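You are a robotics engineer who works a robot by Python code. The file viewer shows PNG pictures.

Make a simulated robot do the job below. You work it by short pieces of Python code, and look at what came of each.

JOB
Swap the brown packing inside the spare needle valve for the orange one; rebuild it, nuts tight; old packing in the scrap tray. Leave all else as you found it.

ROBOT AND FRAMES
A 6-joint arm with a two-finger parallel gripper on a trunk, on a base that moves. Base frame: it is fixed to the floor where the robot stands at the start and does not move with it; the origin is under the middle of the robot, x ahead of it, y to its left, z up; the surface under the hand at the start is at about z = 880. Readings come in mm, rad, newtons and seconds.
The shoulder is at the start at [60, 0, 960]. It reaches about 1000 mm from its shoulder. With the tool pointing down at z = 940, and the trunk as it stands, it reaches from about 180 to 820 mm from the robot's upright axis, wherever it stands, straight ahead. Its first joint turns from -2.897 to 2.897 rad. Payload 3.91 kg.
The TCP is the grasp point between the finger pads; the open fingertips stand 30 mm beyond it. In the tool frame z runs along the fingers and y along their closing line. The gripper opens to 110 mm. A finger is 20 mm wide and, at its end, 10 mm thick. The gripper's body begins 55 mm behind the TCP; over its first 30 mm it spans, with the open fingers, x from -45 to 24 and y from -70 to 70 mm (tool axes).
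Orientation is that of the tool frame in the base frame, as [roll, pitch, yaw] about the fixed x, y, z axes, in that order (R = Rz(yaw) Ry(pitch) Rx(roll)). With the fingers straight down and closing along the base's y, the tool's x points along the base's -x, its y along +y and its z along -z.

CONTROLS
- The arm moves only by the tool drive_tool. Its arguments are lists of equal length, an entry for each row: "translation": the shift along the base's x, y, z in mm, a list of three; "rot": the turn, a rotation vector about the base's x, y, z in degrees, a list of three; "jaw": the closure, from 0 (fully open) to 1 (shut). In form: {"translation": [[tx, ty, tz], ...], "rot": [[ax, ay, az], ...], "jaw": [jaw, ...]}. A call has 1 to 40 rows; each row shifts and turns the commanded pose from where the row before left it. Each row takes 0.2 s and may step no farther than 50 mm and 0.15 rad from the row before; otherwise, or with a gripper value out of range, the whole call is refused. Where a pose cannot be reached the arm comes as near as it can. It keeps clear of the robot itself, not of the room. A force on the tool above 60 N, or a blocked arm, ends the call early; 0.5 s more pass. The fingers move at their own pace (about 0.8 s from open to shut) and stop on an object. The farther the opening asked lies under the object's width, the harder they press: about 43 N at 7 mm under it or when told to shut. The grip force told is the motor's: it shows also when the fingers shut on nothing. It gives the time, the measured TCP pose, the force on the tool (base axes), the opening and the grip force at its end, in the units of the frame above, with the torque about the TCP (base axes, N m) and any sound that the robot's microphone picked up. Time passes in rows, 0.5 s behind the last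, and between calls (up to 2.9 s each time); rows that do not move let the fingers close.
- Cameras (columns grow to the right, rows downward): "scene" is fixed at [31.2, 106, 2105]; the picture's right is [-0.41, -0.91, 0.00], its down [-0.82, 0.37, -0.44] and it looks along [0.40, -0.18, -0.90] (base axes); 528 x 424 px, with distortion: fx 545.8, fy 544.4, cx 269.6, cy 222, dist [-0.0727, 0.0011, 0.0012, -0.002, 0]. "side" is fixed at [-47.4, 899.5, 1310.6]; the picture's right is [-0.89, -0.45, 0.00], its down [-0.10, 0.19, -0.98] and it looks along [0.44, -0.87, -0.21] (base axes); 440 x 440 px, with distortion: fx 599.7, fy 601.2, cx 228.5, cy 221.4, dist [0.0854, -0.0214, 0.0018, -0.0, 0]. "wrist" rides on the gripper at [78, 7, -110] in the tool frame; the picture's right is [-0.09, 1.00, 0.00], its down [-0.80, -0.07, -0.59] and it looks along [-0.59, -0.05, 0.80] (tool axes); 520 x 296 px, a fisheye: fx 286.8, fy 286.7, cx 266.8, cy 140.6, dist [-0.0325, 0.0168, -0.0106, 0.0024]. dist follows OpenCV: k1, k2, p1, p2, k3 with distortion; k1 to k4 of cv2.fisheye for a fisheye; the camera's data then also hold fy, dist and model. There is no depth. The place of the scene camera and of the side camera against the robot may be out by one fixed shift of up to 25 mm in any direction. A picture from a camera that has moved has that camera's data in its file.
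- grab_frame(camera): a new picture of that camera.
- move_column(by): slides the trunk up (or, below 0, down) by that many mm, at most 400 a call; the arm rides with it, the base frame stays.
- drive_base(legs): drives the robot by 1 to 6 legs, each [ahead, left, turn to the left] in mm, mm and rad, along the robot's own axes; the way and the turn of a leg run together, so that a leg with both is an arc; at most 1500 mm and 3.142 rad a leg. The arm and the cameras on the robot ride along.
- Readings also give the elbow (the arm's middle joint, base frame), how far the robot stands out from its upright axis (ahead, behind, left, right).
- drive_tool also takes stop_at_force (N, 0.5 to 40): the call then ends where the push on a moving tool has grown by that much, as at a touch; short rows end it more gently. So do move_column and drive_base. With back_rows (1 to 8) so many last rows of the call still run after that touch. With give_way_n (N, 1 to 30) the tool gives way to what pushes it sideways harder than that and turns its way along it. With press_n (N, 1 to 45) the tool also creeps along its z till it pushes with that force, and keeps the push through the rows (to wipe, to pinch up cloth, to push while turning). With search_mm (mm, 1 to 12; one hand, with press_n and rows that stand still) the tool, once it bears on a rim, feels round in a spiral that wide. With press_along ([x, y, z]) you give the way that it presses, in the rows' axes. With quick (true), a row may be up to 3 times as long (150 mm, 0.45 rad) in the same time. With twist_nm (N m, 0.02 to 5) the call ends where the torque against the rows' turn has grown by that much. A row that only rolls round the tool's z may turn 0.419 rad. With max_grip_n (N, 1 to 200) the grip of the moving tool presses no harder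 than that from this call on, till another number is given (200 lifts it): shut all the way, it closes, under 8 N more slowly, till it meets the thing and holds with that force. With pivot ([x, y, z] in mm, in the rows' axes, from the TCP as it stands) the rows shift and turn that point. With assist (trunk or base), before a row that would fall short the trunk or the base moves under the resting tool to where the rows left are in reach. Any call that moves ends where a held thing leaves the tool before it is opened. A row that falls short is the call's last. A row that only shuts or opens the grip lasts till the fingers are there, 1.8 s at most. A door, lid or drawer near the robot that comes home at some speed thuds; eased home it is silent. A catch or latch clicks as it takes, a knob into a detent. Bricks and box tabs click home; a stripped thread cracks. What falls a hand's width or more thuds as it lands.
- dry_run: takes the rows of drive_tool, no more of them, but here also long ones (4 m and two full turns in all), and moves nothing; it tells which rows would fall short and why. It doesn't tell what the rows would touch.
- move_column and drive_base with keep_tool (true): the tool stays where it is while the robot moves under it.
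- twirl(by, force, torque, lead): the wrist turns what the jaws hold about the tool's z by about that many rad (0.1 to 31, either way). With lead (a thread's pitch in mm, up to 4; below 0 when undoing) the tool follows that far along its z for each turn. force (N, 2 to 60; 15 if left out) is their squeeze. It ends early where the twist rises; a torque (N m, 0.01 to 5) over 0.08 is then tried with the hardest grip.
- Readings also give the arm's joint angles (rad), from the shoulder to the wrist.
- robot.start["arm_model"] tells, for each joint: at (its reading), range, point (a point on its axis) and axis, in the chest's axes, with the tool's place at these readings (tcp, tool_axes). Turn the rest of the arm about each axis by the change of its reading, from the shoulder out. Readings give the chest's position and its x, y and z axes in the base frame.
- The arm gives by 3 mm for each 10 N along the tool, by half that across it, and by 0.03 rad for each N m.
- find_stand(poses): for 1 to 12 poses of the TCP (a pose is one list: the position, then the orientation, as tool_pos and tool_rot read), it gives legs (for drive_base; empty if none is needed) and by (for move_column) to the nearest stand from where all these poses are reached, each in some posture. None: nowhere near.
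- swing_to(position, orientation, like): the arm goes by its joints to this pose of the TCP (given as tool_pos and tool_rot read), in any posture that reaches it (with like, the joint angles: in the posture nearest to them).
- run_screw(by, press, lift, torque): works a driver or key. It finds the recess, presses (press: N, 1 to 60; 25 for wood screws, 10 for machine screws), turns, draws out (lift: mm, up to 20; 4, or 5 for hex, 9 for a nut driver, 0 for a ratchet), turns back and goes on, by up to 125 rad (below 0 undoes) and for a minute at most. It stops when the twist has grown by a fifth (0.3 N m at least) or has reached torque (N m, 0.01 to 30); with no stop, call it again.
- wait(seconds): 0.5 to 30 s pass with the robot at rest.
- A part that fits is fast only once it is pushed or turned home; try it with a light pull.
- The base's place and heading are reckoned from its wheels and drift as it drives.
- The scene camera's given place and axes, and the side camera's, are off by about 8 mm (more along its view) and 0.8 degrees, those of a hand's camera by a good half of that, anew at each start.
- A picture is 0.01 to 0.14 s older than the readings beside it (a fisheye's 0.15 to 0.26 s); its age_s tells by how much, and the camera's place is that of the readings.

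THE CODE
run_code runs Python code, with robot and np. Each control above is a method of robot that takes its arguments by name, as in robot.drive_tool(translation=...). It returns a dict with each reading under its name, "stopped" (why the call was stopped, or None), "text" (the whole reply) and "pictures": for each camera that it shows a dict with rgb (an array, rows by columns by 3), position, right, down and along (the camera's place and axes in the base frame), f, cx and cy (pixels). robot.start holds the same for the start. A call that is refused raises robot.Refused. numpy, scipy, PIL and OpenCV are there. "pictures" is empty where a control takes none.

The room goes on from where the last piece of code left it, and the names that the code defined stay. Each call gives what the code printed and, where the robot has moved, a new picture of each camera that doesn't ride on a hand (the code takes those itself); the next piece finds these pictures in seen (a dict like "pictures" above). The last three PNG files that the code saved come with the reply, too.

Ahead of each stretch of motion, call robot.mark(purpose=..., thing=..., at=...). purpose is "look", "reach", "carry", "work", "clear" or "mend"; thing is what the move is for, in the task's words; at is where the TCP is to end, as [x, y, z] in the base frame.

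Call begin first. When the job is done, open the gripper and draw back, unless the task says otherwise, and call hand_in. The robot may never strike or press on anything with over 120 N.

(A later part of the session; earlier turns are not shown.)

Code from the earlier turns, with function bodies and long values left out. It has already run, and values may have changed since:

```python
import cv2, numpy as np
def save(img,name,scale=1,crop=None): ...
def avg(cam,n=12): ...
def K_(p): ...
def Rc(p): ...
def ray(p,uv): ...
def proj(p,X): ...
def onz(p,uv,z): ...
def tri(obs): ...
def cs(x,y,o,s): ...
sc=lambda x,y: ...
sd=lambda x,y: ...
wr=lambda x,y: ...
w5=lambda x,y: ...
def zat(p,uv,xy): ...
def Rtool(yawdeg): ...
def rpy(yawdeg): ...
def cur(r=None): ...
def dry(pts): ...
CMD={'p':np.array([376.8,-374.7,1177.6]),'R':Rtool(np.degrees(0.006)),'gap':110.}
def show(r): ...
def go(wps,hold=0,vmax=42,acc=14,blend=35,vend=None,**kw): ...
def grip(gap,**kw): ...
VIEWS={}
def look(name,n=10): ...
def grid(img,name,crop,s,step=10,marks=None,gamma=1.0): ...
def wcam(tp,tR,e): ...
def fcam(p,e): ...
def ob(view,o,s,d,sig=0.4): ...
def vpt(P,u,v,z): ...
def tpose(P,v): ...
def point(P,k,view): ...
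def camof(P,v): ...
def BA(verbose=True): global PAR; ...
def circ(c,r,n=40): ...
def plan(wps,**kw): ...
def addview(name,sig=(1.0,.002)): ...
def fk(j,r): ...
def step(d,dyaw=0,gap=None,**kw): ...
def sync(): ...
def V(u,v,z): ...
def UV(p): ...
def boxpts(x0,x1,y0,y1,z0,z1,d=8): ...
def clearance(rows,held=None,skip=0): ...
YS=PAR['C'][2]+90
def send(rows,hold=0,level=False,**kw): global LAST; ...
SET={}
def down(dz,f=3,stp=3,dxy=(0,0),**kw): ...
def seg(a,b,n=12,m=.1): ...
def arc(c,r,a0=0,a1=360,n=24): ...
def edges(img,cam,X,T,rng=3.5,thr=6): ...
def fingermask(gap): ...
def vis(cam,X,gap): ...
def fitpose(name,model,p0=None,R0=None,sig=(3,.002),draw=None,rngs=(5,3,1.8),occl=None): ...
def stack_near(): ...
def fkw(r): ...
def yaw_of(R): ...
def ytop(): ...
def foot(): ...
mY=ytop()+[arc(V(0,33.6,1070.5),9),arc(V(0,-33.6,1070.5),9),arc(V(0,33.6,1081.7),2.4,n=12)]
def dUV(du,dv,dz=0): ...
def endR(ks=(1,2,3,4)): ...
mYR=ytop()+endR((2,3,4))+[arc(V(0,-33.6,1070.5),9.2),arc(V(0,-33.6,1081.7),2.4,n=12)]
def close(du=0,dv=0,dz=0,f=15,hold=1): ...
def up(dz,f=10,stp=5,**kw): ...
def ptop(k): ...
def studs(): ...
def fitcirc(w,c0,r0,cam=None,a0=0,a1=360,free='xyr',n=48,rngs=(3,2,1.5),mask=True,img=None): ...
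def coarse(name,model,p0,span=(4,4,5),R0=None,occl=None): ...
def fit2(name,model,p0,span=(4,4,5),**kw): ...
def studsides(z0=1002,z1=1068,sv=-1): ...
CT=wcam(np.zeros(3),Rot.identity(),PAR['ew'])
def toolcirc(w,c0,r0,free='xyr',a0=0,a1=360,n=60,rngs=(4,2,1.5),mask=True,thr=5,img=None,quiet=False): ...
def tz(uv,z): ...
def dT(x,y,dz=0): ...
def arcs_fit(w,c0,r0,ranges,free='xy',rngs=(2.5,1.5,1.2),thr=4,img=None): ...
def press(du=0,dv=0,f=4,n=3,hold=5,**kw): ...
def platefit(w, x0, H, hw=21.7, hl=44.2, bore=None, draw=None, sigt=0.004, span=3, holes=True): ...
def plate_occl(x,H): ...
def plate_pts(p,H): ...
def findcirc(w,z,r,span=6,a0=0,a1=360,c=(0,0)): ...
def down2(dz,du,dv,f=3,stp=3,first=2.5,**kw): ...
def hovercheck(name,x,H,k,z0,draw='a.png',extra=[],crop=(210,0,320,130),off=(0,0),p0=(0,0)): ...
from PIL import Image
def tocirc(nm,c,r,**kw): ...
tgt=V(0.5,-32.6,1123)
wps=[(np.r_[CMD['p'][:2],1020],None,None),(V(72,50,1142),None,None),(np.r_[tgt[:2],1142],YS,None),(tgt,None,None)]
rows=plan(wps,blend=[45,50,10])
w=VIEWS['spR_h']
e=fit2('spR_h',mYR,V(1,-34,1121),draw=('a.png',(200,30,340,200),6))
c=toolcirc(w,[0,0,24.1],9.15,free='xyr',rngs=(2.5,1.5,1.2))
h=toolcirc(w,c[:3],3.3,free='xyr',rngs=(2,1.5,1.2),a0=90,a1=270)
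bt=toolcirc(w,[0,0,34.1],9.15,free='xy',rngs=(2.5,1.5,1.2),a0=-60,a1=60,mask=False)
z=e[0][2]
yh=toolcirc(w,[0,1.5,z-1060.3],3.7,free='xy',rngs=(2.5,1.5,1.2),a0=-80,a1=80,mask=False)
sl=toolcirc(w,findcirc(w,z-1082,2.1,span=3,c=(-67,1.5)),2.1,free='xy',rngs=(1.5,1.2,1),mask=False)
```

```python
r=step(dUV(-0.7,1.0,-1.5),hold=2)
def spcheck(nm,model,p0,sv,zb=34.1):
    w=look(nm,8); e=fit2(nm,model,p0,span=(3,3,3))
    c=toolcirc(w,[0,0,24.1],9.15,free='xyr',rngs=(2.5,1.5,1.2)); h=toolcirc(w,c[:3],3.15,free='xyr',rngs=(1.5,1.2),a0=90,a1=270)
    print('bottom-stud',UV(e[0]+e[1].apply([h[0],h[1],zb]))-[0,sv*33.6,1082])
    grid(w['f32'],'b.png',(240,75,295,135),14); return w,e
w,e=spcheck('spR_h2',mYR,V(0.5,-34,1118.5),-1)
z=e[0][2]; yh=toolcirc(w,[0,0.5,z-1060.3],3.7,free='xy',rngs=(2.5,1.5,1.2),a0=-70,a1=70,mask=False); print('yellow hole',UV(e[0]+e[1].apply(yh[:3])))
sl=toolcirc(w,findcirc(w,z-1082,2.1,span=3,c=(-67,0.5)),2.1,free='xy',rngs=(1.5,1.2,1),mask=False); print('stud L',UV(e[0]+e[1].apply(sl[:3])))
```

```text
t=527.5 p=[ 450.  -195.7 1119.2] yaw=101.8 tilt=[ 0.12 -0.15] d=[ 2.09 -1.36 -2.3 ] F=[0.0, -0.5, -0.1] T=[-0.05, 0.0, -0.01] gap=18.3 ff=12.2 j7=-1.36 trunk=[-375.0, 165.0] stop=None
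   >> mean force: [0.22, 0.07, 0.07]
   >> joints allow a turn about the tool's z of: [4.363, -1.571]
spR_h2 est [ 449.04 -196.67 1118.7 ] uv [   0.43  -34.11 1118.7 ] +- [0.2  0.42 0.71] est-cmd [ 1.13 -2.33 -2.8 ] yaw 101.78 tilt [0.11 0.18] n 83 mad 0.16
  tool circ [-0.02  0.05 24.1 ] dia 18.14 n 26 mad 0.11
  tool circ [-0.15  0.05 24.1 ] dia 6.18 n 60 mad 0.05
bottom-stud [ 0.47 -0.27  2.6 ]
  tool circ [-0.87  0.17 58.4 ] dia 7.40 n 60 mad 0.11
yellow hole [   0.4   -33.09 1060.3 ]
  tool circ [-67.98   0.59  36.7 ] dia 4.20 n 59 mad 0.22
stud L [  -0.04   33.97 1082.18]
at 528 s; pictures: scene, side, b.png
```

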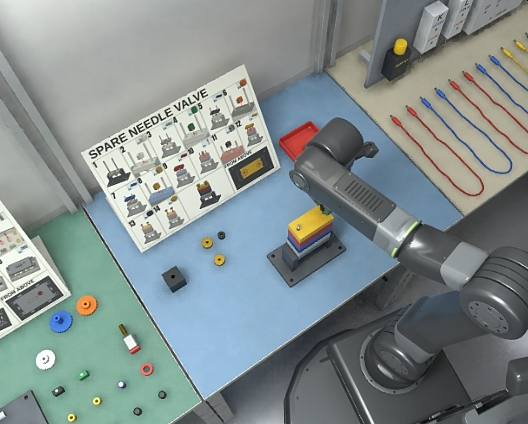

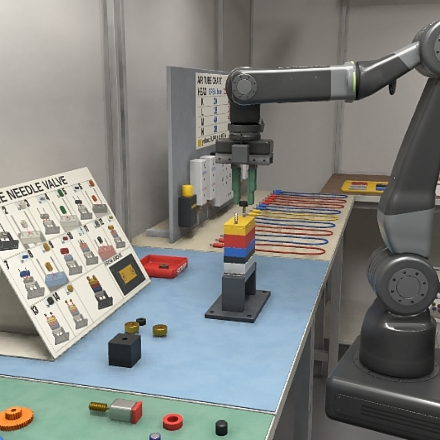

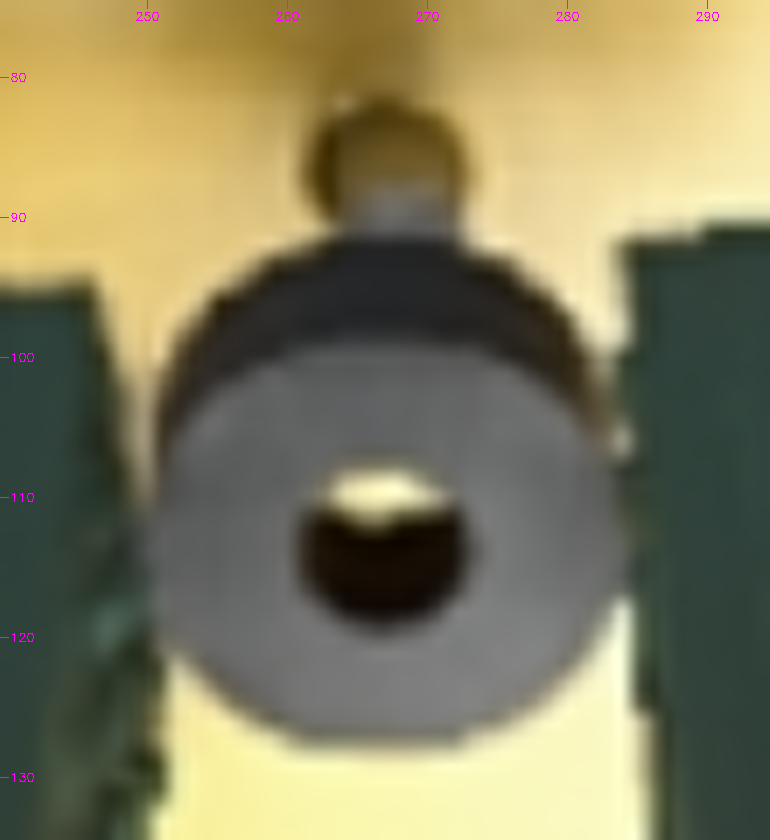

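```python
r=down2(28,-0.6,0.3,f=3,stp=2.5)
w,e=spcheck('spR_d',mYR,V(0,-33.6,r['tool_pos'][2]-0.7),-1)
```

```text
t=528.8 p=[ 448.9 -196.  1117.8] yaw=101.8 tilt=[ 0.12 -0.15] d=[ 1.64 -1.83 24.3 ] F=[-0.1, -0.6, 0.4] T=[-0.02, -0.01, 0.03] gap=18.3 ff=12.4 j7=-1.356 trunk=[-375.0, 165.0] stop=stopped in row 4: the force on the tool changed by as much as was asked; the commanded pose now lies on the row's line, as far along as the tool got
   >> joints allow a turn about the tool's z of: [4.363, -1.571]
   >> stopped in row 4: the force on the tool changed by as much as was asked; the commanded pose now lies on the row's line, as far along as the tool got
spR_d est [ 448.19 -196.1  1116.25] uv [  -0.29  -33.39 1116.25] +- [0.2  0.4  0.68] est-cmd [ 0.92 -1.94 -1.55] yaw 101.78 tilt [0.11 0.09] n 86 mad 0.18
  tool circ [-0.03  0.05 24.1 ] dia 18.14 n 26 mad 0.11
  tool circ [-0.16  0.06 24.1 ] dia 6.15 n 60 mad 0.04
bottom-stud [-0.27  0.41  0.15]
at 529 s; pictures: scene, side, b.png
```

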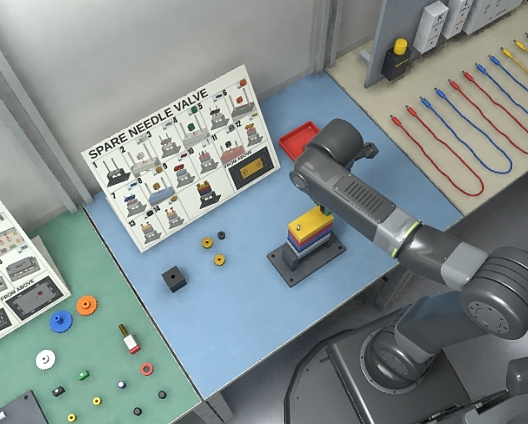

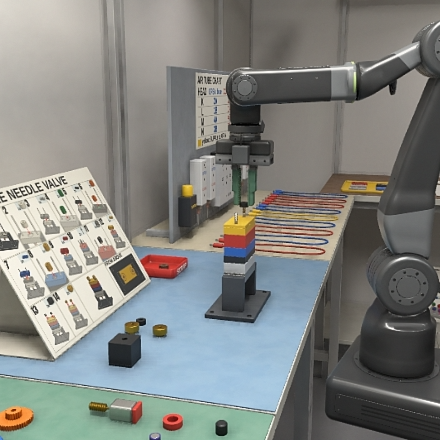

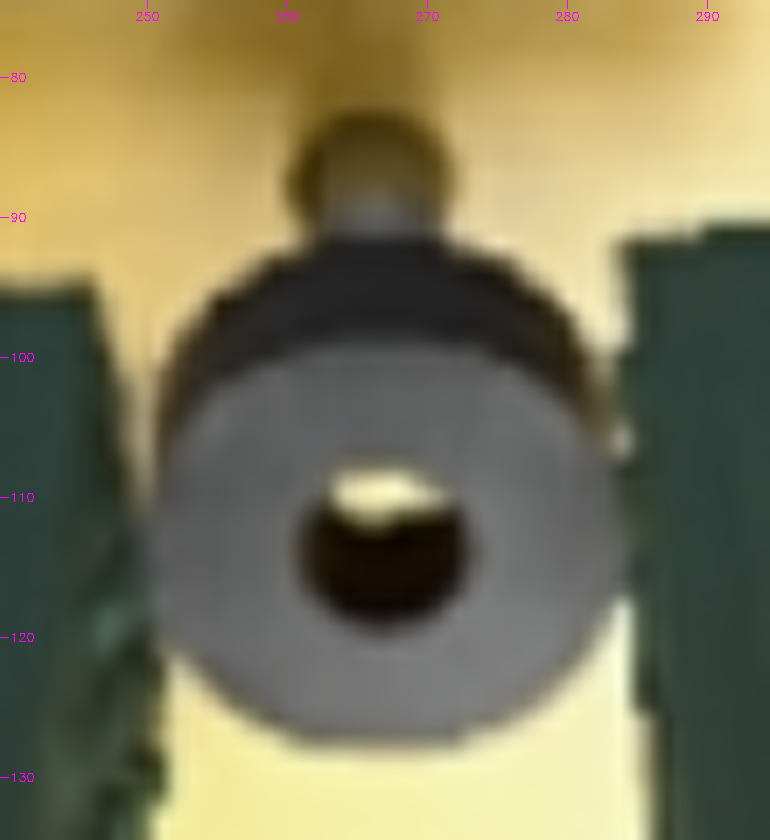

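```python
r=press(0.2,-0.7,f=2,n=3,hold=4)
if r['tool_pos'][2]<1115.8:
    r=down(r['tool_pos'][2]-1092,f=3,stp=2.5)
w,e=spcheck('spR_d2',mYR,V(0,-34,r['tool_pos'][2]-1.3),-1)
```

```text
t=530.4 p=[ 447.4 -197.  1114.3] yaw=101.8 tilt=[ 0.12 -0.15] d=[-0.2  -2.19 -3.5 ] F=[0.2, 0.8, 0.0] T=[-0.03, 0.01, 0.01] gap=18.3 ff=12.5 j7=-1.36 trunk=[-375.0, 165.0] stop=None
   >> mean force: [-0.2, -0.12, 0.02]
   >> joints allow a turn about the tool's z of: [4.363, -1.571]
t=532.1 p=[ 448.6 -196.1 1104.4] yaw=101.8 tilt=[ 0.12 -0.15] d=[ 1.   -1.29 12.4 ] F=[0.0, -0.6, -0.2] T=[-0.02, -0.01, 0.03] gap=18.3 ff=12.1 j7=-1.36 trunk=[-375.0, 165.0] stop=stopped in row 6: the force on the tool changed by as much as was asked; the commanded pose now lies on the row's line, as far along as the tool got
   >> joints allow a turn about the tool's z of: [4.363, -1.571]
   >> stopped in row 6: the force on the tool changed by as much as was asked; the commanded pose now lies on the row's line, as far along as the tool got
spR_d2 est [ 448.66 -196.95 1103.31] uv [  -0.    -34.32 1103.31] +- [0.21 0.36 0.54] est-cmd [ 1.06 -2.14 -1.09] yaw 101.70 tilt [-0.02  0.1 ] n 98 mad 0.23
  tool circ [-0.09  0.07 24.1 ] dia 18.14 n 26 mad 0.07
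  tool circ [-2.63  0.05 24.1 ] dia 3.89 n 52 mad 0.11
bottom-stud [ -0.05   1.97 -12.79]
at 532 s; pictures: scene, side, b.png
```

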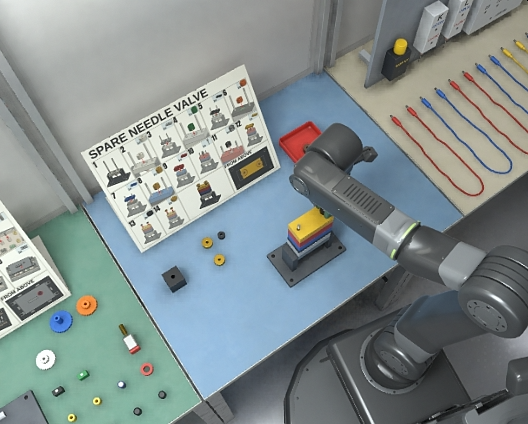

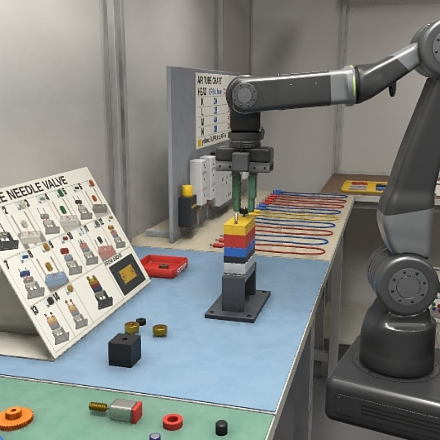

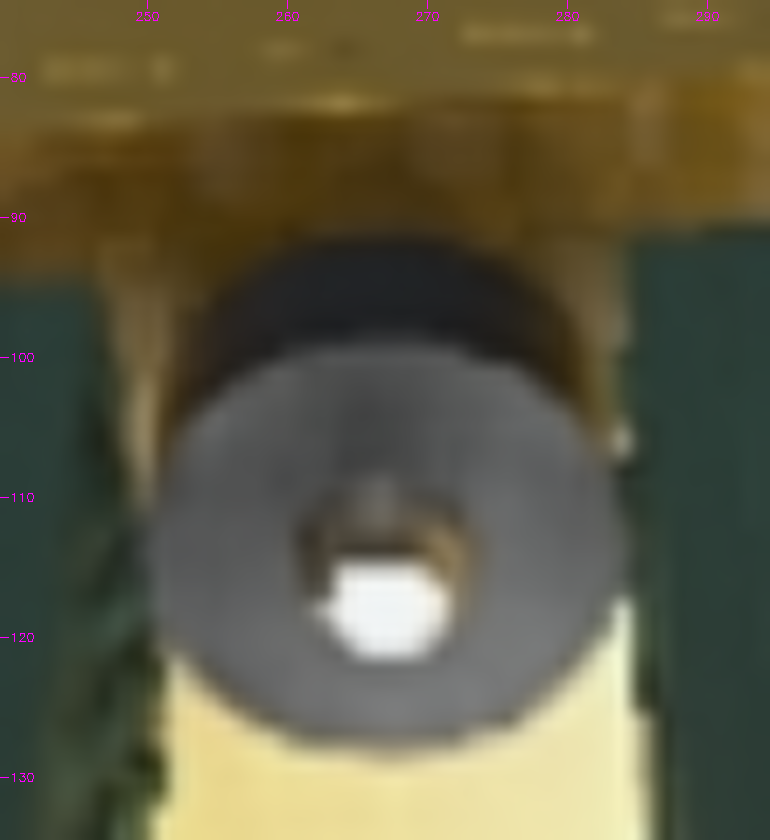

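```python
r=press(-0.4,0.1,f=4,n=2,hold=4)
if r['tool_pos'][2]<1102.2 and r['tool_pos'][2]>1096.5:
    r=down(r['tool_pos'][2]-1092,f=3,stp=2.5)
w,e=spcheck('spR_d3',mYR,V(0,-34,r['tool_pos'][2]-1.1),-1)
```

```text
t=533.5 p=[ 448.5 -196.1 1104.4] yaw=101.8 tilt=[ 0.24 -0.13] d=[ 1.31 -1.31  0.  ] F=[-0.6, -1.0, 3.2] T=[-0.03, 0.0, 0.03] gap=18.3 ff=12.9 j7=-1.358 trunk=[-375.0, 165.0] stop=None
   >> mean force: [0.81, -1.11, 4.52]
   >> joints allow a turn about the tool's z of: [4.363, -1.571]
spR_d3 est [ 448.32 -196.94 1103.37] uv [  -0.34  -34.23 1103.37] +- [0.16 0.36 0.52] est-cmd [ 1.13 -2.15 -1.03] yaw 101.72 tilt [0.2  0.07] n 96 mad 0.25
  tool circ [-0.09  0.09 24.1 ] dia 18.14 n 26 mad 0.07
  tool circ [-2.55 -0.25 24.1 ] dia 3.93 n 60 mad 0.11
bottom-stud [  0.04   1.93 -12.73]
at 534 s; pictures: scene, side, b.png
```

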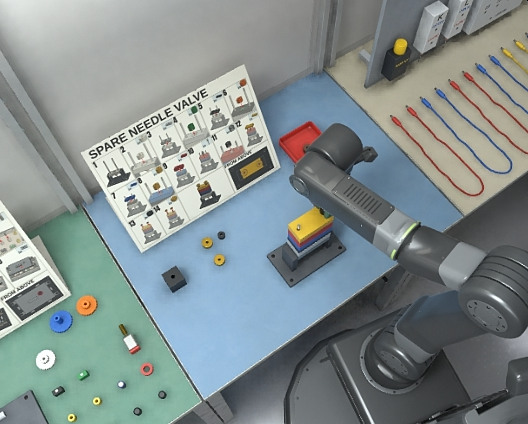

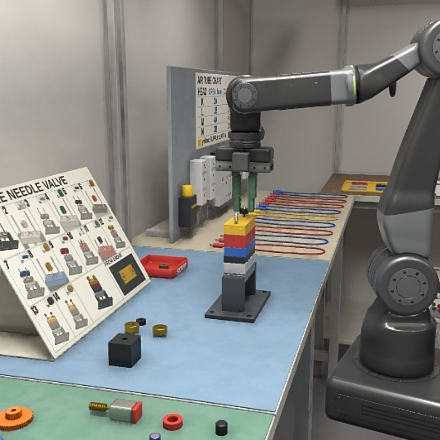

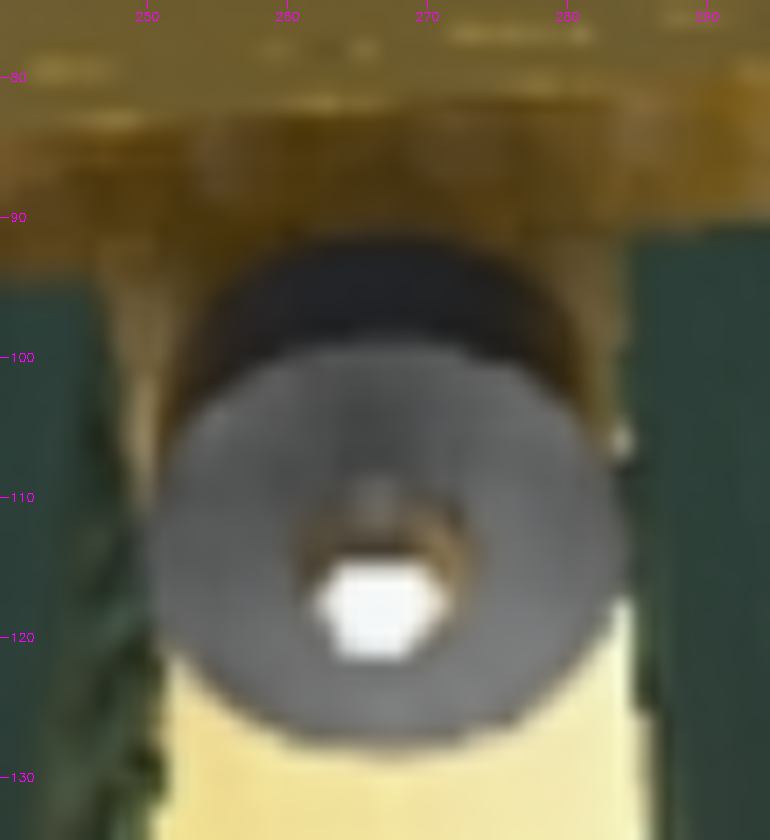

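```python
w1=look('spR_d4',20)
ims=[grid(VIEWS[n]['f32'],None,(252,100,284,140),15,step=5,gamma=0.7) for n in('spR_d4','spR_g','spR_h2')]
Image.fromarray(np.hstack(ims)).save('a.png')
for n in('spR_g','spR'):
    w=VIEWS[n]; e=fit2(n,mYR,V(0,-33.6,1093),span=(3,3,3)); z=e[0][2]
    s=toolcirc(w,findcirc(w,z-1082,2.1,span=3),2.1,free='xyr',rngs=(1.5,1.2,1),mask=False)
    c=toolcirc(w,[s[0],s[1],z-1070.5],9.15,free='xyr',rngs=(2.5,1.5,1.2))
    b=toolcirc(w,[s[0],s[1],z-1060.5],9.15,free='xy',rngs=(2.5,1.5,1.2),a0=-60,a1=60,mask=False,thr=2)
```

```text
spR_g est [ 448.5  -195.65 1092.79] uv [   0.11  -33.01 1092.79] +- [0.23 0.32 0.45] est-cmd [-2.49 -0.38 -0.81] yaw 102.01 tilt [ 0.08 -0.12] n 87 mad 0.19
  tool circ [-0.06  0.46 10.79] dia 3.91 n 60 mad 0.16
  tool circ [ 0.77 -0.03 22.29] dia 18.49 n 22 mad 0.11
  tool circ [ 0.23 -0.03 32.29] dia 18.30 n 49 mad 0.09
spR est [ 449.31 -195.59 1094.07] uv [   0.91  -33.12 1094.07] +- [0.1  0.29 0.39] est-cmd [-2.21 -0.74 -0.23] yaw 102.17 tilt [-0.1  -0.15] n 107 mad 0.16
  tool circ [-0.3   0.93 12.07] dia 3.90 n 60 mad 0.10
  tool circ [ 0.67  0.89 23.57] dia 18.54 n 52 mad 0.09
  tool circ [ 0.23  0.8  33.57] dia 18.30 n 43 mad 0.16
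at 534 s; pictures: a.png
```

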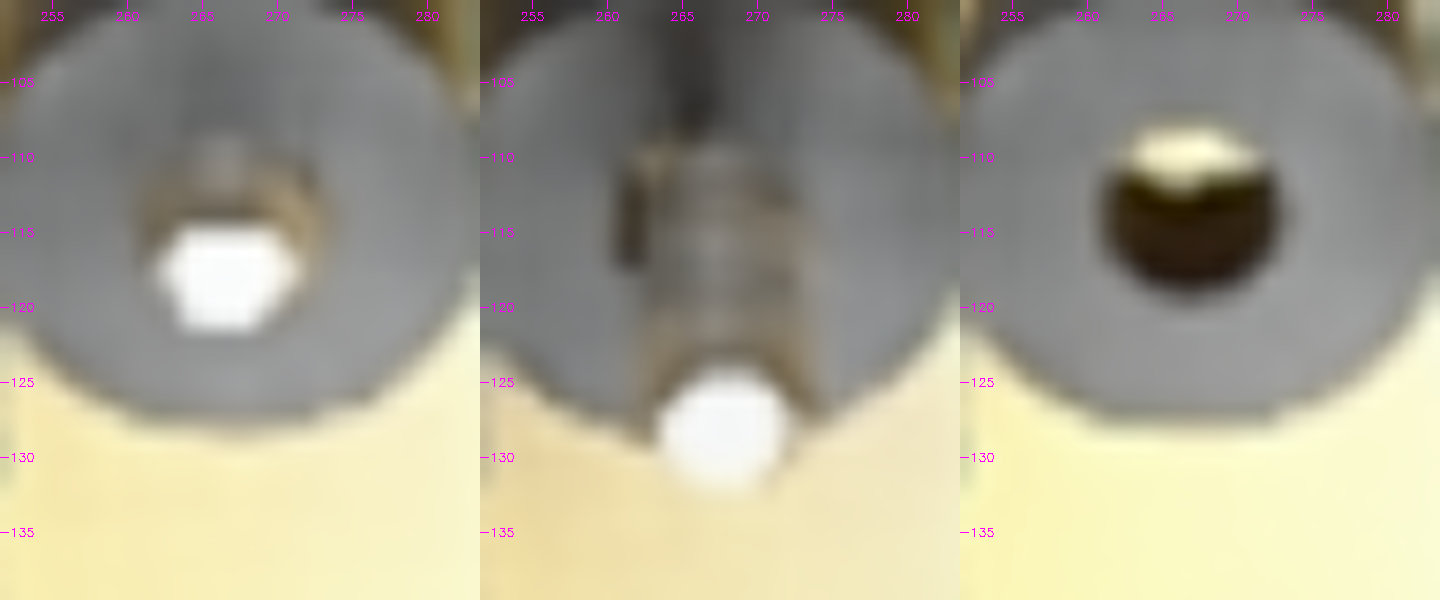

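```python
r=press(0.1,-0.7,f=2,n=3,hold=4)
if r['tool_pos'][2]<1102.5 and r['tool_pos'][2]>1097:
    r=down(r['tool_pos'][2]-1092,f=3,stp=2.5)
w,e=spcheck('spR_d5',mYR,V(0,-34.5,r['tool_pos'][2]-1.1),-1)
```

```text
t=535.1 p=[ 448.3 -197.6 1103.4] yaw=101.8 tilt=[ 0.12 -0.15] d=[ 0.87 -2.14 -1.  ] F=[0.3, 0.4, -0.1] T=[-0.01, 0.0, 0.01] gap=18.3 ff=12.5 j7=-1.361 trunk=[-375.0, 165.0] stop=None
   >> mean force: [0.02, -0.1, 0.46]
   >> joints allow a turn about the tool's z of: [4.363, -1.571]
spR_d5 est [ 448.05 -198.13 1102.28] uv [  -0.84  -35.34 1102.28] +- [0.17 0.37 0.54] est-cmd [ 0.61 -2.67 -1.12] yaw 101.75 tilt [0.14 0.35] n 90 mad 0.24
  tool circ [-0.1   0.08 24.1 ] dia 18.15 n 26 mad 0.06
  tool circ [-0.19  0.54 24.1 ] dia 5.57 n 40 mad 0.15
bottom-stud [ -1.26  -1.37 -13.82]
at 535 s; pictures: scene, side, b.png
```

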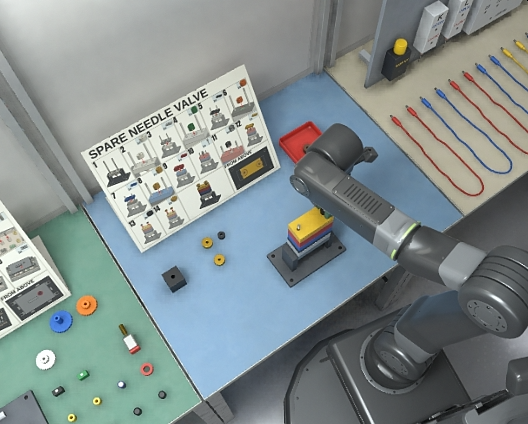

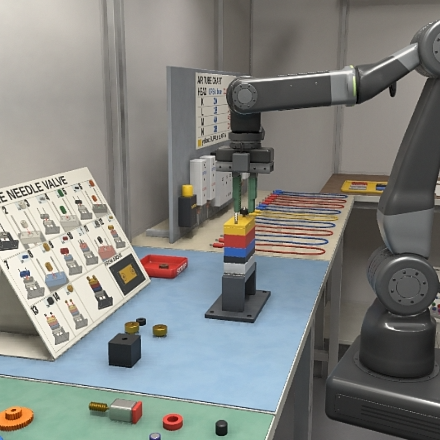

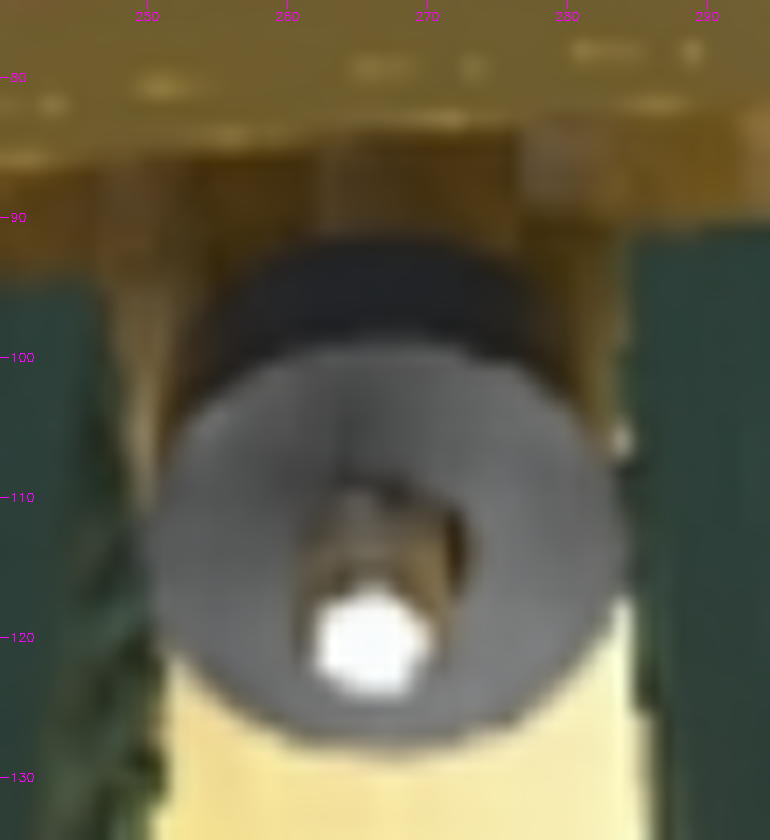

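```python
r=down2(11,0.2,0.0,f=3,stp=2.5)
w,e=spcheck('spR_d6',mYR,V(0,-35,r['tool_pos'][2]-1.1),-1)
```

```text
t=536.8 p=[ 449.3 -196.9 1096.8] yaw=101.8 tilt=[ 0.12 -0.15] d=[ 1.67 -1.48  4.4 ] F=[-1.3, 0.1, 0.6] T=[-0.04, 0.0, -0.01] gap=18.3 ff=12.2 j7=-1.36 trunk=[-375.0, 165.0] stop=stopped in row 6: the force on the tool changed by as much as was asked; the commanded pose now lies on the row's line, as far along as the tool got
   >> joints allow a turn about the tool's z of: [4.363, -1.571]
   >> stopped in row 6: the force on the tool changed by as much as was asked; the commanded pose now lies on the row's line, as far along as the tool got
spR_d6 est [ 448.59 -197.02 1095.59] uv [  -0.08  -34.37 1095.59] +- [0.13 0.32 0.45] est-cmd [ 0.96 -1.6  -1.21] yaw 101.75 tilt [ 0.11 -0.03] n 91 mad 0.18
  tool circ [-0.11  0.06 24.1 ] dia 18.37 n 21 mad 0.13
  tool circ [-1.04  0.07 24.1 ] dia 6.06 n 49 mad 0.20
bottom-stud [ -0.09   0.25 -20.51]
at 537 s; pictures: scene, side, b.png
```

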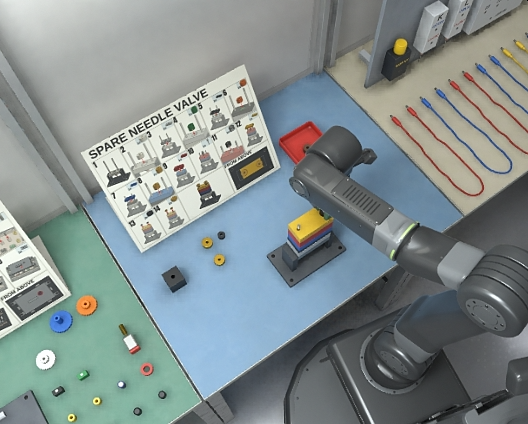

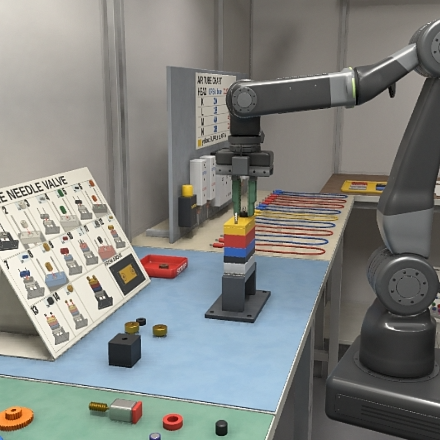

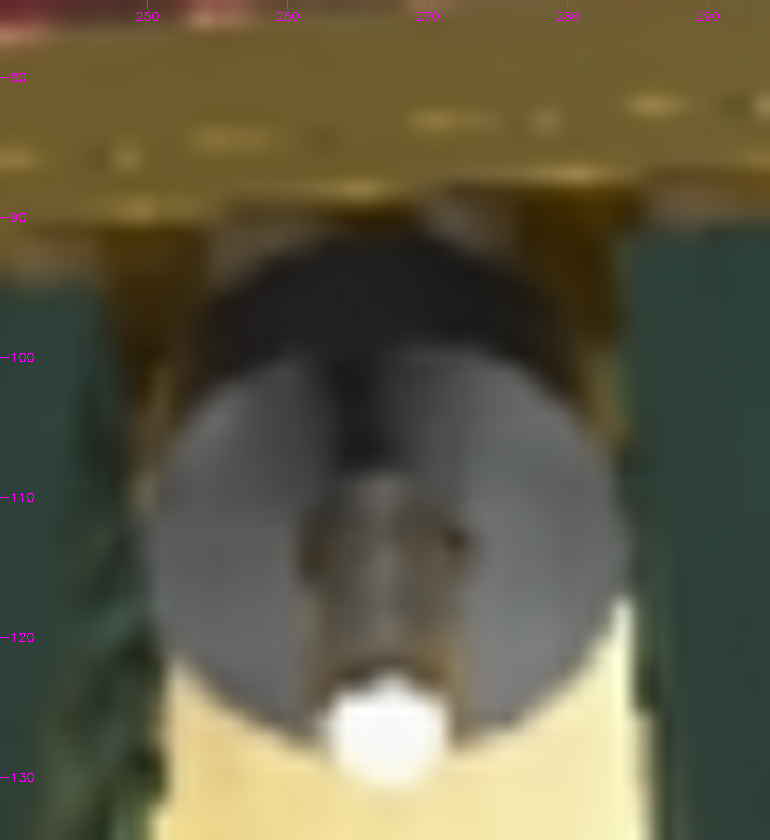

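```python
robot.mark(purpose='clear',thing='spacer',at=[float(a) for a in np.r_[CMD['p'][:2],1138]])
grip(32)
w=look('spR_rel',6)
P=SET['spL'][0]+dUV(-2,0.3,4.5)
robot.mark(purpose='reach',thing='spacer',at=[float(a) for a in P])
wps=[(np.r_[CMD['p'][:2],1140],None,None),(V(110,55,1140),None,None),(np.r_[P[:2],1000],None,None),(P,None,None)]
rows=plan(wps,blend=[16,60,40]); clearance(rows)
print(np.round(np.c_[UV(rows[:,:3]),rows[:,3:]],0))
r=go(wps,blend=[16,60,40],hold=3)
w=look('spL_p',8)
a=grid(w['f32'],None,(210,60,330,190),6); b=grid(VIEWS['spR_rel']['f32'],None,(210,60,330,190),6); print(VIEWS['spL_set']['cmd'],VIEWS['spL_set']['gap'],VIEWS['spL_set']['meas'][0])
Image.fromarray(np.hstack([a,b])).save('a.png')
for nm,z in(('spL_set',22),('spL_p',23.5)):
    c=toolcirc(VIEWS[nm],findcirc(VIEWS[nm],z,9.15,span=4),9.15,free='xyr',rngs=(2.5,1.5,1.2)); h=toolcirc(VIEWS[nm],c[:3],3.3,free='xyr',rngs=(2,1.5,1.2),a0=60,a1=300)
```

```text
t=537.3 p=[ 449.4 -196.7 1096.7] yaw=101.8 tilt=[ 0.12 -0.15] d=[ 1.77 -1.28 -0.1 ] F=[0.7, 0.2, 0.6] T=[-0.01, 0.0, -0.03] gap=32.3 ff=0.0 j7=-1.36 trunk=[-375.0, 165.0] stop=None
   >> mean force: [0.03, -0.17, 0.56]
   >> joints allow a turn about the tool's z of: [4.363, -1.571]
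  clr ('fing', 'valve') [0, 14, 24, 25, 44, 65, 76, 95, 115, 126, 127, 127, 127]
  clr ('fing', 'smalls') [249, 266, 257, 242, 226, 199, 163, 126, 91, 52, 17, 0, 0]
[[  -1.  -33. 1107.  102.   32.]
 [  -0.  -32. 1130.  102.   32.]
 [  26.  -12. 1140.  102.   32.]
 [  58.   14. 1140.  102.   32.]
 [  90.   41. 1135.  102.   32.]
 [ 114.   67. 1116.  102.   32.]
 [ 129.   91. 1085.  102.   32.]
 [ 140.  112. 1051.  102.   32.]
 [ 151.  133. 1017.  102.   32.]
 [ 157.  144.  977.  102.   32.]
 [ 158.  145.  943.  102.   32.]
 [ 158.  145.  922.  102.   32.]
 [ 158.  145.  915.  102.   32.]]
rows 13
t=541.2 p=[568.1  13.1 915.5] yaw=101.8 tilt=[ 0.12 -0.15] d=[1.51 1.92 0.5 ] F=[0.6, -0.7, 0.4] T=[-0.01, 0.01, -0.01] gap=32.3 ff=0.1 j7=-1.08 trunk=[-375.0, 165.0] stop=None
   >> mean force: [-0.05, -0.01, 0.0]
   >> joints allow a turn about the tool's z of: [4.014, -1.92]
(array([568.61,  11.29, 910.5 ]), np.float64(101.82428979881746)) 18.3 [567.3  11.3 910.5]
  tool circ [ 1.08 -0.01 22.  ] dia 18.51 n 25 mad 0.13
  tool circ [ 0.92  0.01 22.  ] dia 6.11 n 60 mad 0.05
  tool circ [ 3.45  0.41 23.5 ] dia 18.03 n 59 mad 0.10
  tool circ [ 3.37  0.38 23.5 ] dia 6.21 n 60 mad 0.05
at 541 s; pictures: scene, side, a.png
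```

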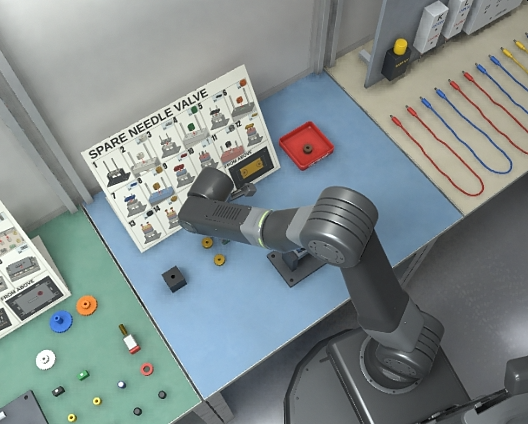

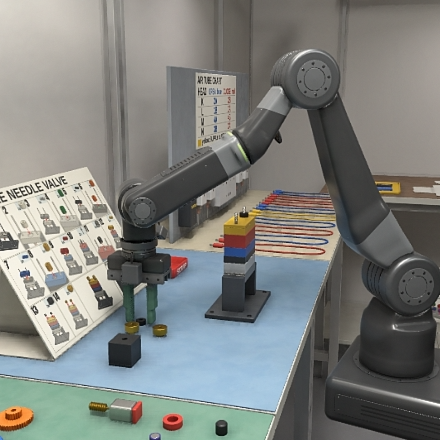

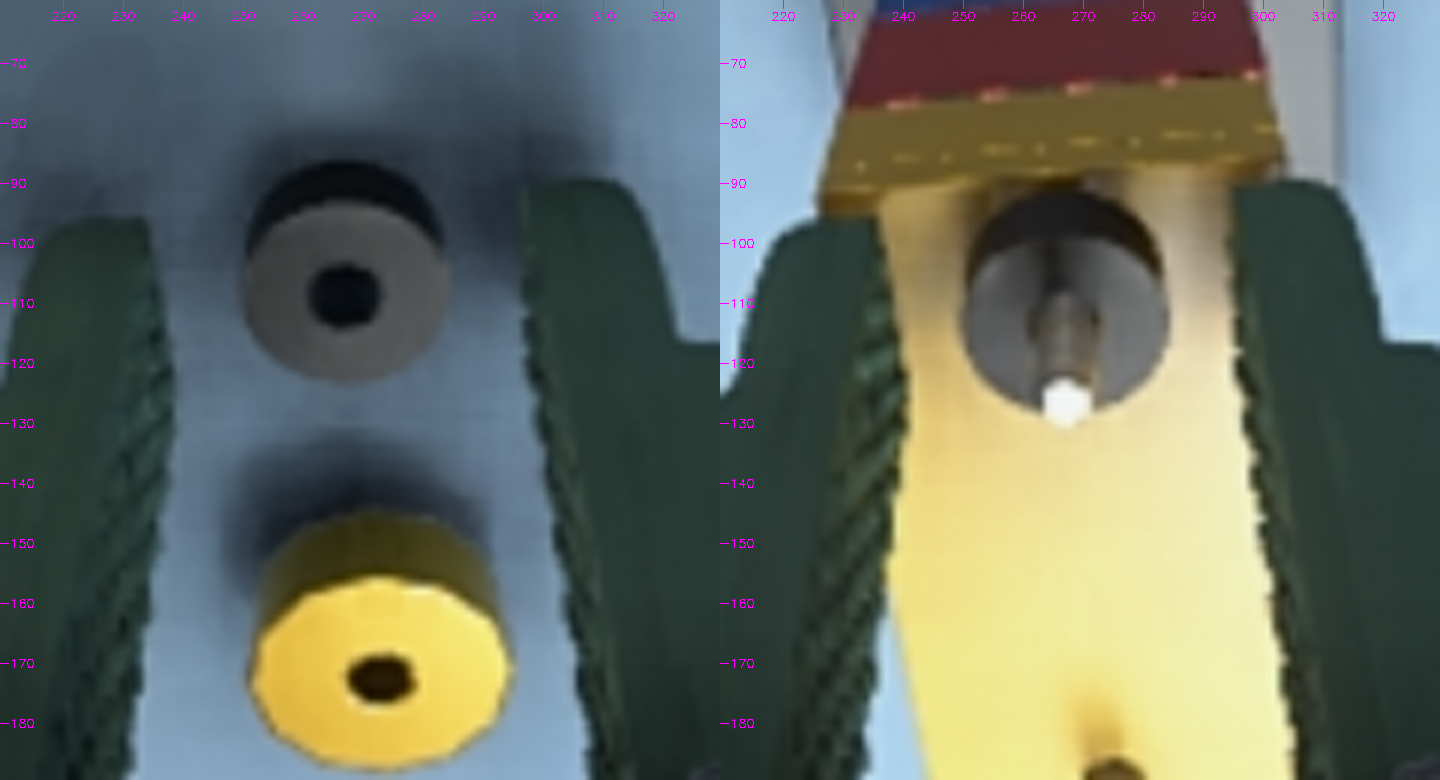

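```python
r=close(-0.2,0,-3.0,f=15,hold=2)
w=look('spL_p2',8)
zt=22.3+(r['tool_pos'][2]-910.5); print('zt',zt)
c=toolcirc(w,[0,0,zt],9.15,free='xyr',rngs=(2.5,1.5,1.2)); h=toolcirc(w,c[:3],3.15,free='xyr',rngs=(2,1.5,1.2),a0=60,a1=300)
bt=toolcirc(w,[c[0]-.7,c[1],zt+10],9.15,free='xy',rngs=(2.5,1.5,1.2),a0=-60,a1=60,mask=False,thr=2)
grid(w['f32'],'a.png',(230,75,305,140),10,marks=[(proj(CT,arc(q[:3],q[3],0,360,40)[0]),(255,0,255)) for q in(c,h,bt)]);
# height from the nut next to it (same view before and after)
for nm,z in(('spL_set',18.3),('spL_p',23.3),('spL_p2',zt-4)):
    ww=VIEWS[nm]; cc=findcirc(ww,z,3,span=4,c=(-40,0)); toolcirc(ww,cc,12.8,free='xyr',rngs=(2.5,1.5,1.2),a0=-100,a1=100)
```

```text
t=543.3 p=[567.4  10.6 913.8] yaw=101.8 tilt=[ 0.   -0.18] d=[ 1.01 -0.54  1.8 ] F=[0.6, -1.0, 1.0] T=[0.04, 0.01, -0.02] gap=18.1 ff=13.1 j7=-1.082 trunk=[-375.0, 165.0] stop=None
   >> mean force: [0.01, 0.24, 1.09]
   >> joints allow a turn about the tool's z of: [4.014, -1.92]
zt 25.599999999999955
  tool circ [-0.5  -0.02 25.6 ] dia 18.65 n 26 mad 0.06
  tool circ [-0.64 -0.05 25.6 ] dia 6.27 n 60 mad 0.05
  tool circ [-1.01 -0.07 35.6 ] dia 18.30 n 57 mad 0.07
  tool circ [-40.82   0.35  18.3 ] dia 24.41 n 26 mad 0.16
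  tool circ [-40.66   0.1   23.3 ] dia 25.26 n 59 mad 0.15
  tool circ [-42.3   -0.65  21.6 ] dia 23.98 n 25 mad 0.12
at 543 s; pictures: scene, side, a.png
```

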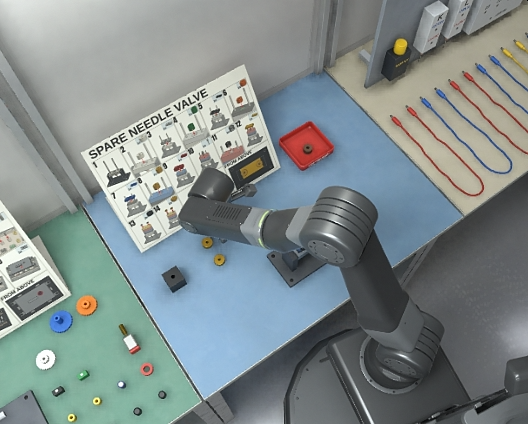

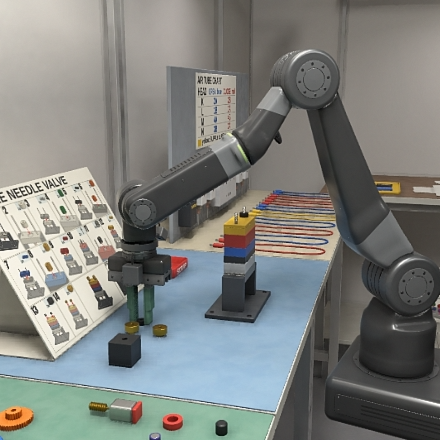

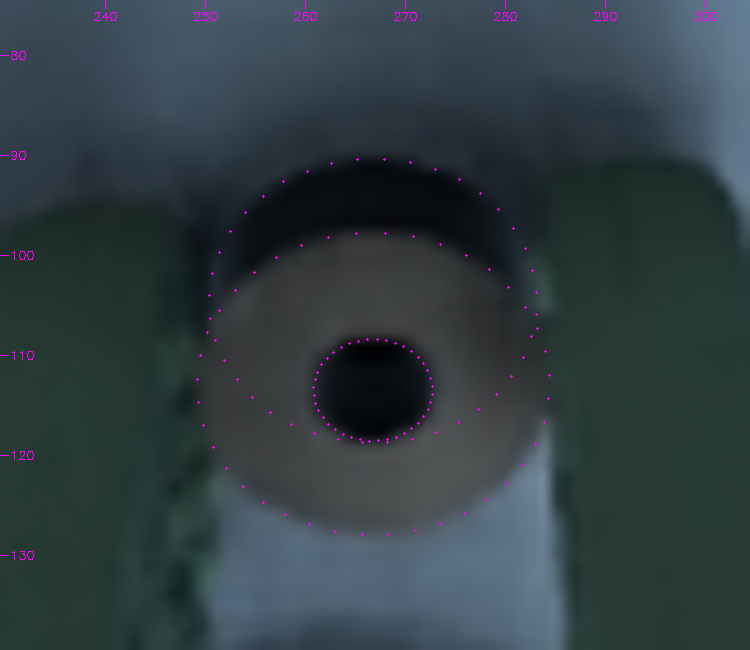

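```python
tgt=V(-0.2,35.2,1124)
robot.mark(purpose='carry',thing='spacer',at=[float(a) for a in V(0,33.0,1095.5)])
wps=[(np.r_[CMD['p'][:2],1020],None,None),(V(90,97,1142),None,None),(np.r_[tgt[:2],1142],YS,None),(tgt,None,None)]
rows=plan(wps,blend=[45,50,10]); clearance(rows,held=boxpts(-9,9,-9,9,23,36))
print(np.round(np.c_[UV(rows[:,:3]),rows[:,3:]],0))
r=go(wps,blend=[45,50,10],hold=2)
w=look('spL_h',10)
e=fit2('spL_h',mY,V(0,33,r['tool_pos'][2]-1.1),draw=('a.png',(200,0,340,150),6))
z=e[0][2]
bt=toolcirc(w,[-1,0,35.2],9.15,free='xy',rngs=(2.5,1.5,1.2),a0=-60,a1=60,mask=False)
print('bottom-stud',UV(e[0]+e[1].apply(bt[:3]))-[0,33.6,1082])
yh=toolcirc(w,[0,0,z-1060.3],3.7,free='xy',rngs=(3,2,1.2),a0=-70,a1=70,mask=False); print('yellow hole',UV(e[0]+e[1].apply(yh[:3])))
sl=toolcirc(w,findcirc(w,z-1082,2.1,span=3,c=(67,0)),2.1,free='xy',rngs=(1.5,1.2,1),mask=False); print('stud R',UV(e[0]+e[1].apply(sl[:3])))
grid(w['f32'],'b.png',(240,75,295,135),14);
```

```text
clr ('fing', 'valve') [132, 132, 132, 125, 108, 85, 66, 38, 20, 20, 8, 2]
  clr ('fing', 'smalls') [0, 13, 49, 88, 124, 157, 190, 212, 225, 238, 234, 228]
[[ 158.  145.  921.  102.    0.]
 [ 158.  145.  944.  102.    0.]
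 [ 158.  145.  980.  102.    0.]
 [ 152.  141. 1020.  102.    0.]
 [ 138.  131. 1056.  102.    0.]
 [ 120.  118. 1089.  102.    0.]
 [  99.  104. 1120.  102.    0.]
 [  71.   84. 1139.  102.    0.]
 [  38.   61. 1142.  102.    0.]
 [  10.   42. 1142.  102.    0.]
 [  -0.   35. 1131.  102.    0.]
 [  -0.   35. 1124.  102.    0.]]
rows 12
t=546.8 p=[ 435.3 -130.3 1123.4] yaw=101.8 tilt=[-0.02 -0.06] d=[ 1.05 -1.35 -0.6 ] F=[-0.5, -0.3, -0.3] T=[-0.01, -0.01, 0.01] gap=18.1 ff=12.7 j7=-1.157 trunk=[-375.0, 165.0] stop=None
   >> mean force: [0.01, 0.08, -0.12]
   >> joints allow a turn about the tool's z of: [4.014, -1.745]
spL_h est [ 435.28 -136.27 1123.22] uv [  -0.69   27.82 1123.22] +- [0.17 0.28 0.37] est-cmd [ 1.03 -7.32 -0.78] yaw 101.76 tilt [-0.06 -0.04] n 42 mad 0.10
  tool circ [-0.89 -0.07 35.2 ] dia 18.30 n 60 mad 0.08
bottom-stud [-0.67 -4.91  6.02]
  tool circ [-1.77 -0.72 62.92] dia 7.40 n 60 mad 0.05
yellow hole [  -0.05   29.56 1060.3 ]
numpy/_core/fromnumeric.py:3860: RuntimeWarning: Mean of empty slice.
  return _methods._mean(a, axis=axis, dtype=dtype,
numpy/_core/_methods.py:144: RuntimeWarning: invalid value encountered in scalar divide
  ret = ret.dtype.type(ret / rcount)
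  tool circ [69.6   1.   41.22] dia 4.20 n 0 mad nan
stud R [  -1.79  -41.8  1082.04]
at 547 s; pictures: scene, side, a.png, b.png
```

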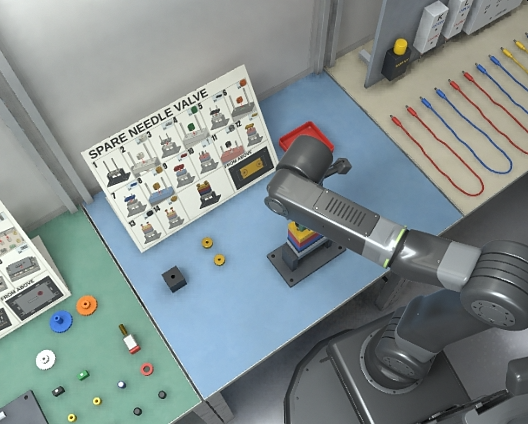

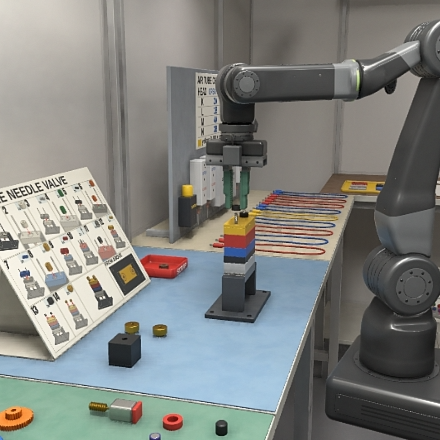

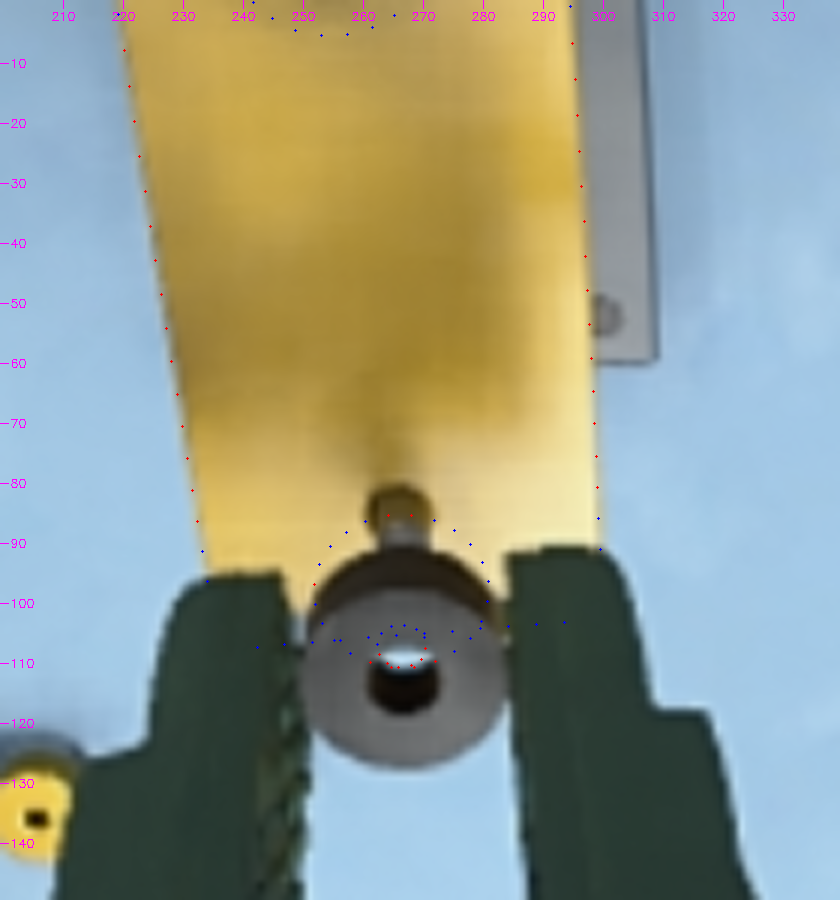

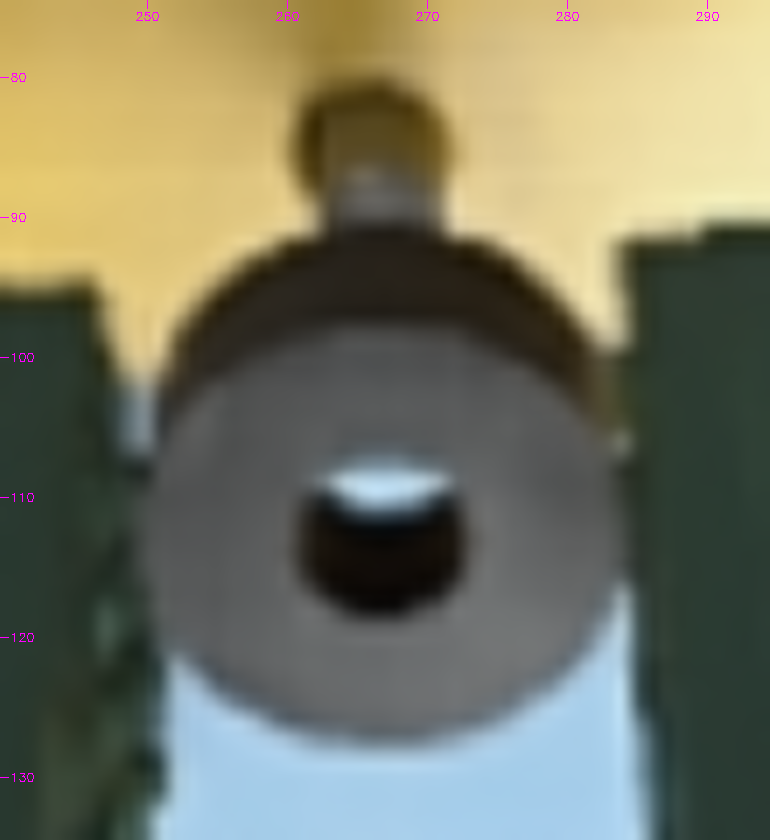

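```python
r=down(32,f=3,stp=2.5)
w=look('spL_d',10); z=r['tool_pos'][2]-1.1
if z>1106: yh=toolcirc(w,[-1.3,-.7,z-1060.3],3.7,free='xy',rngs=(2,1.5,1.2),a0=-70,a1=70,mask=False)
else: s=toolcirc(w,findcirc(w,z-1082,2.0,span=3),2.0,free='xyr',rngs=(1.5,1.2,1),mask=False)
grid(w['f32'],'b.png',(240,75,295,135),14);
```

```text
t=549.4 p=[ 435.4 -128.9 1104.3] yaw=101.8 tilt=[ 0.   -0.18] d=[ 1.15  0.05 12.3 ] F=[-0.6, -1.1, 0.4] T=[-0.04, 0.02, -0.02] gap=18.1 ff=12.6 j7=-1.152 trunk=[-375.0, 165.0] stop=stopped in row 10: the force on the tool changed by as much as was asked; the commanded pose now lies on the row's line, as far along as the tool got
   >> joints allow a turn about the tool's z of: [4.014, -1.745]
   >> stopped in row 10: the force on the tool changed by as much as was asked; the commanded pose now lies on the row's line, as far along as the tool got
  tool circ [-0.12  0.14 21.2 ] dia 4.06 n 60 mad 0.12
at 549 s; pictures: scene, side, b.png
```

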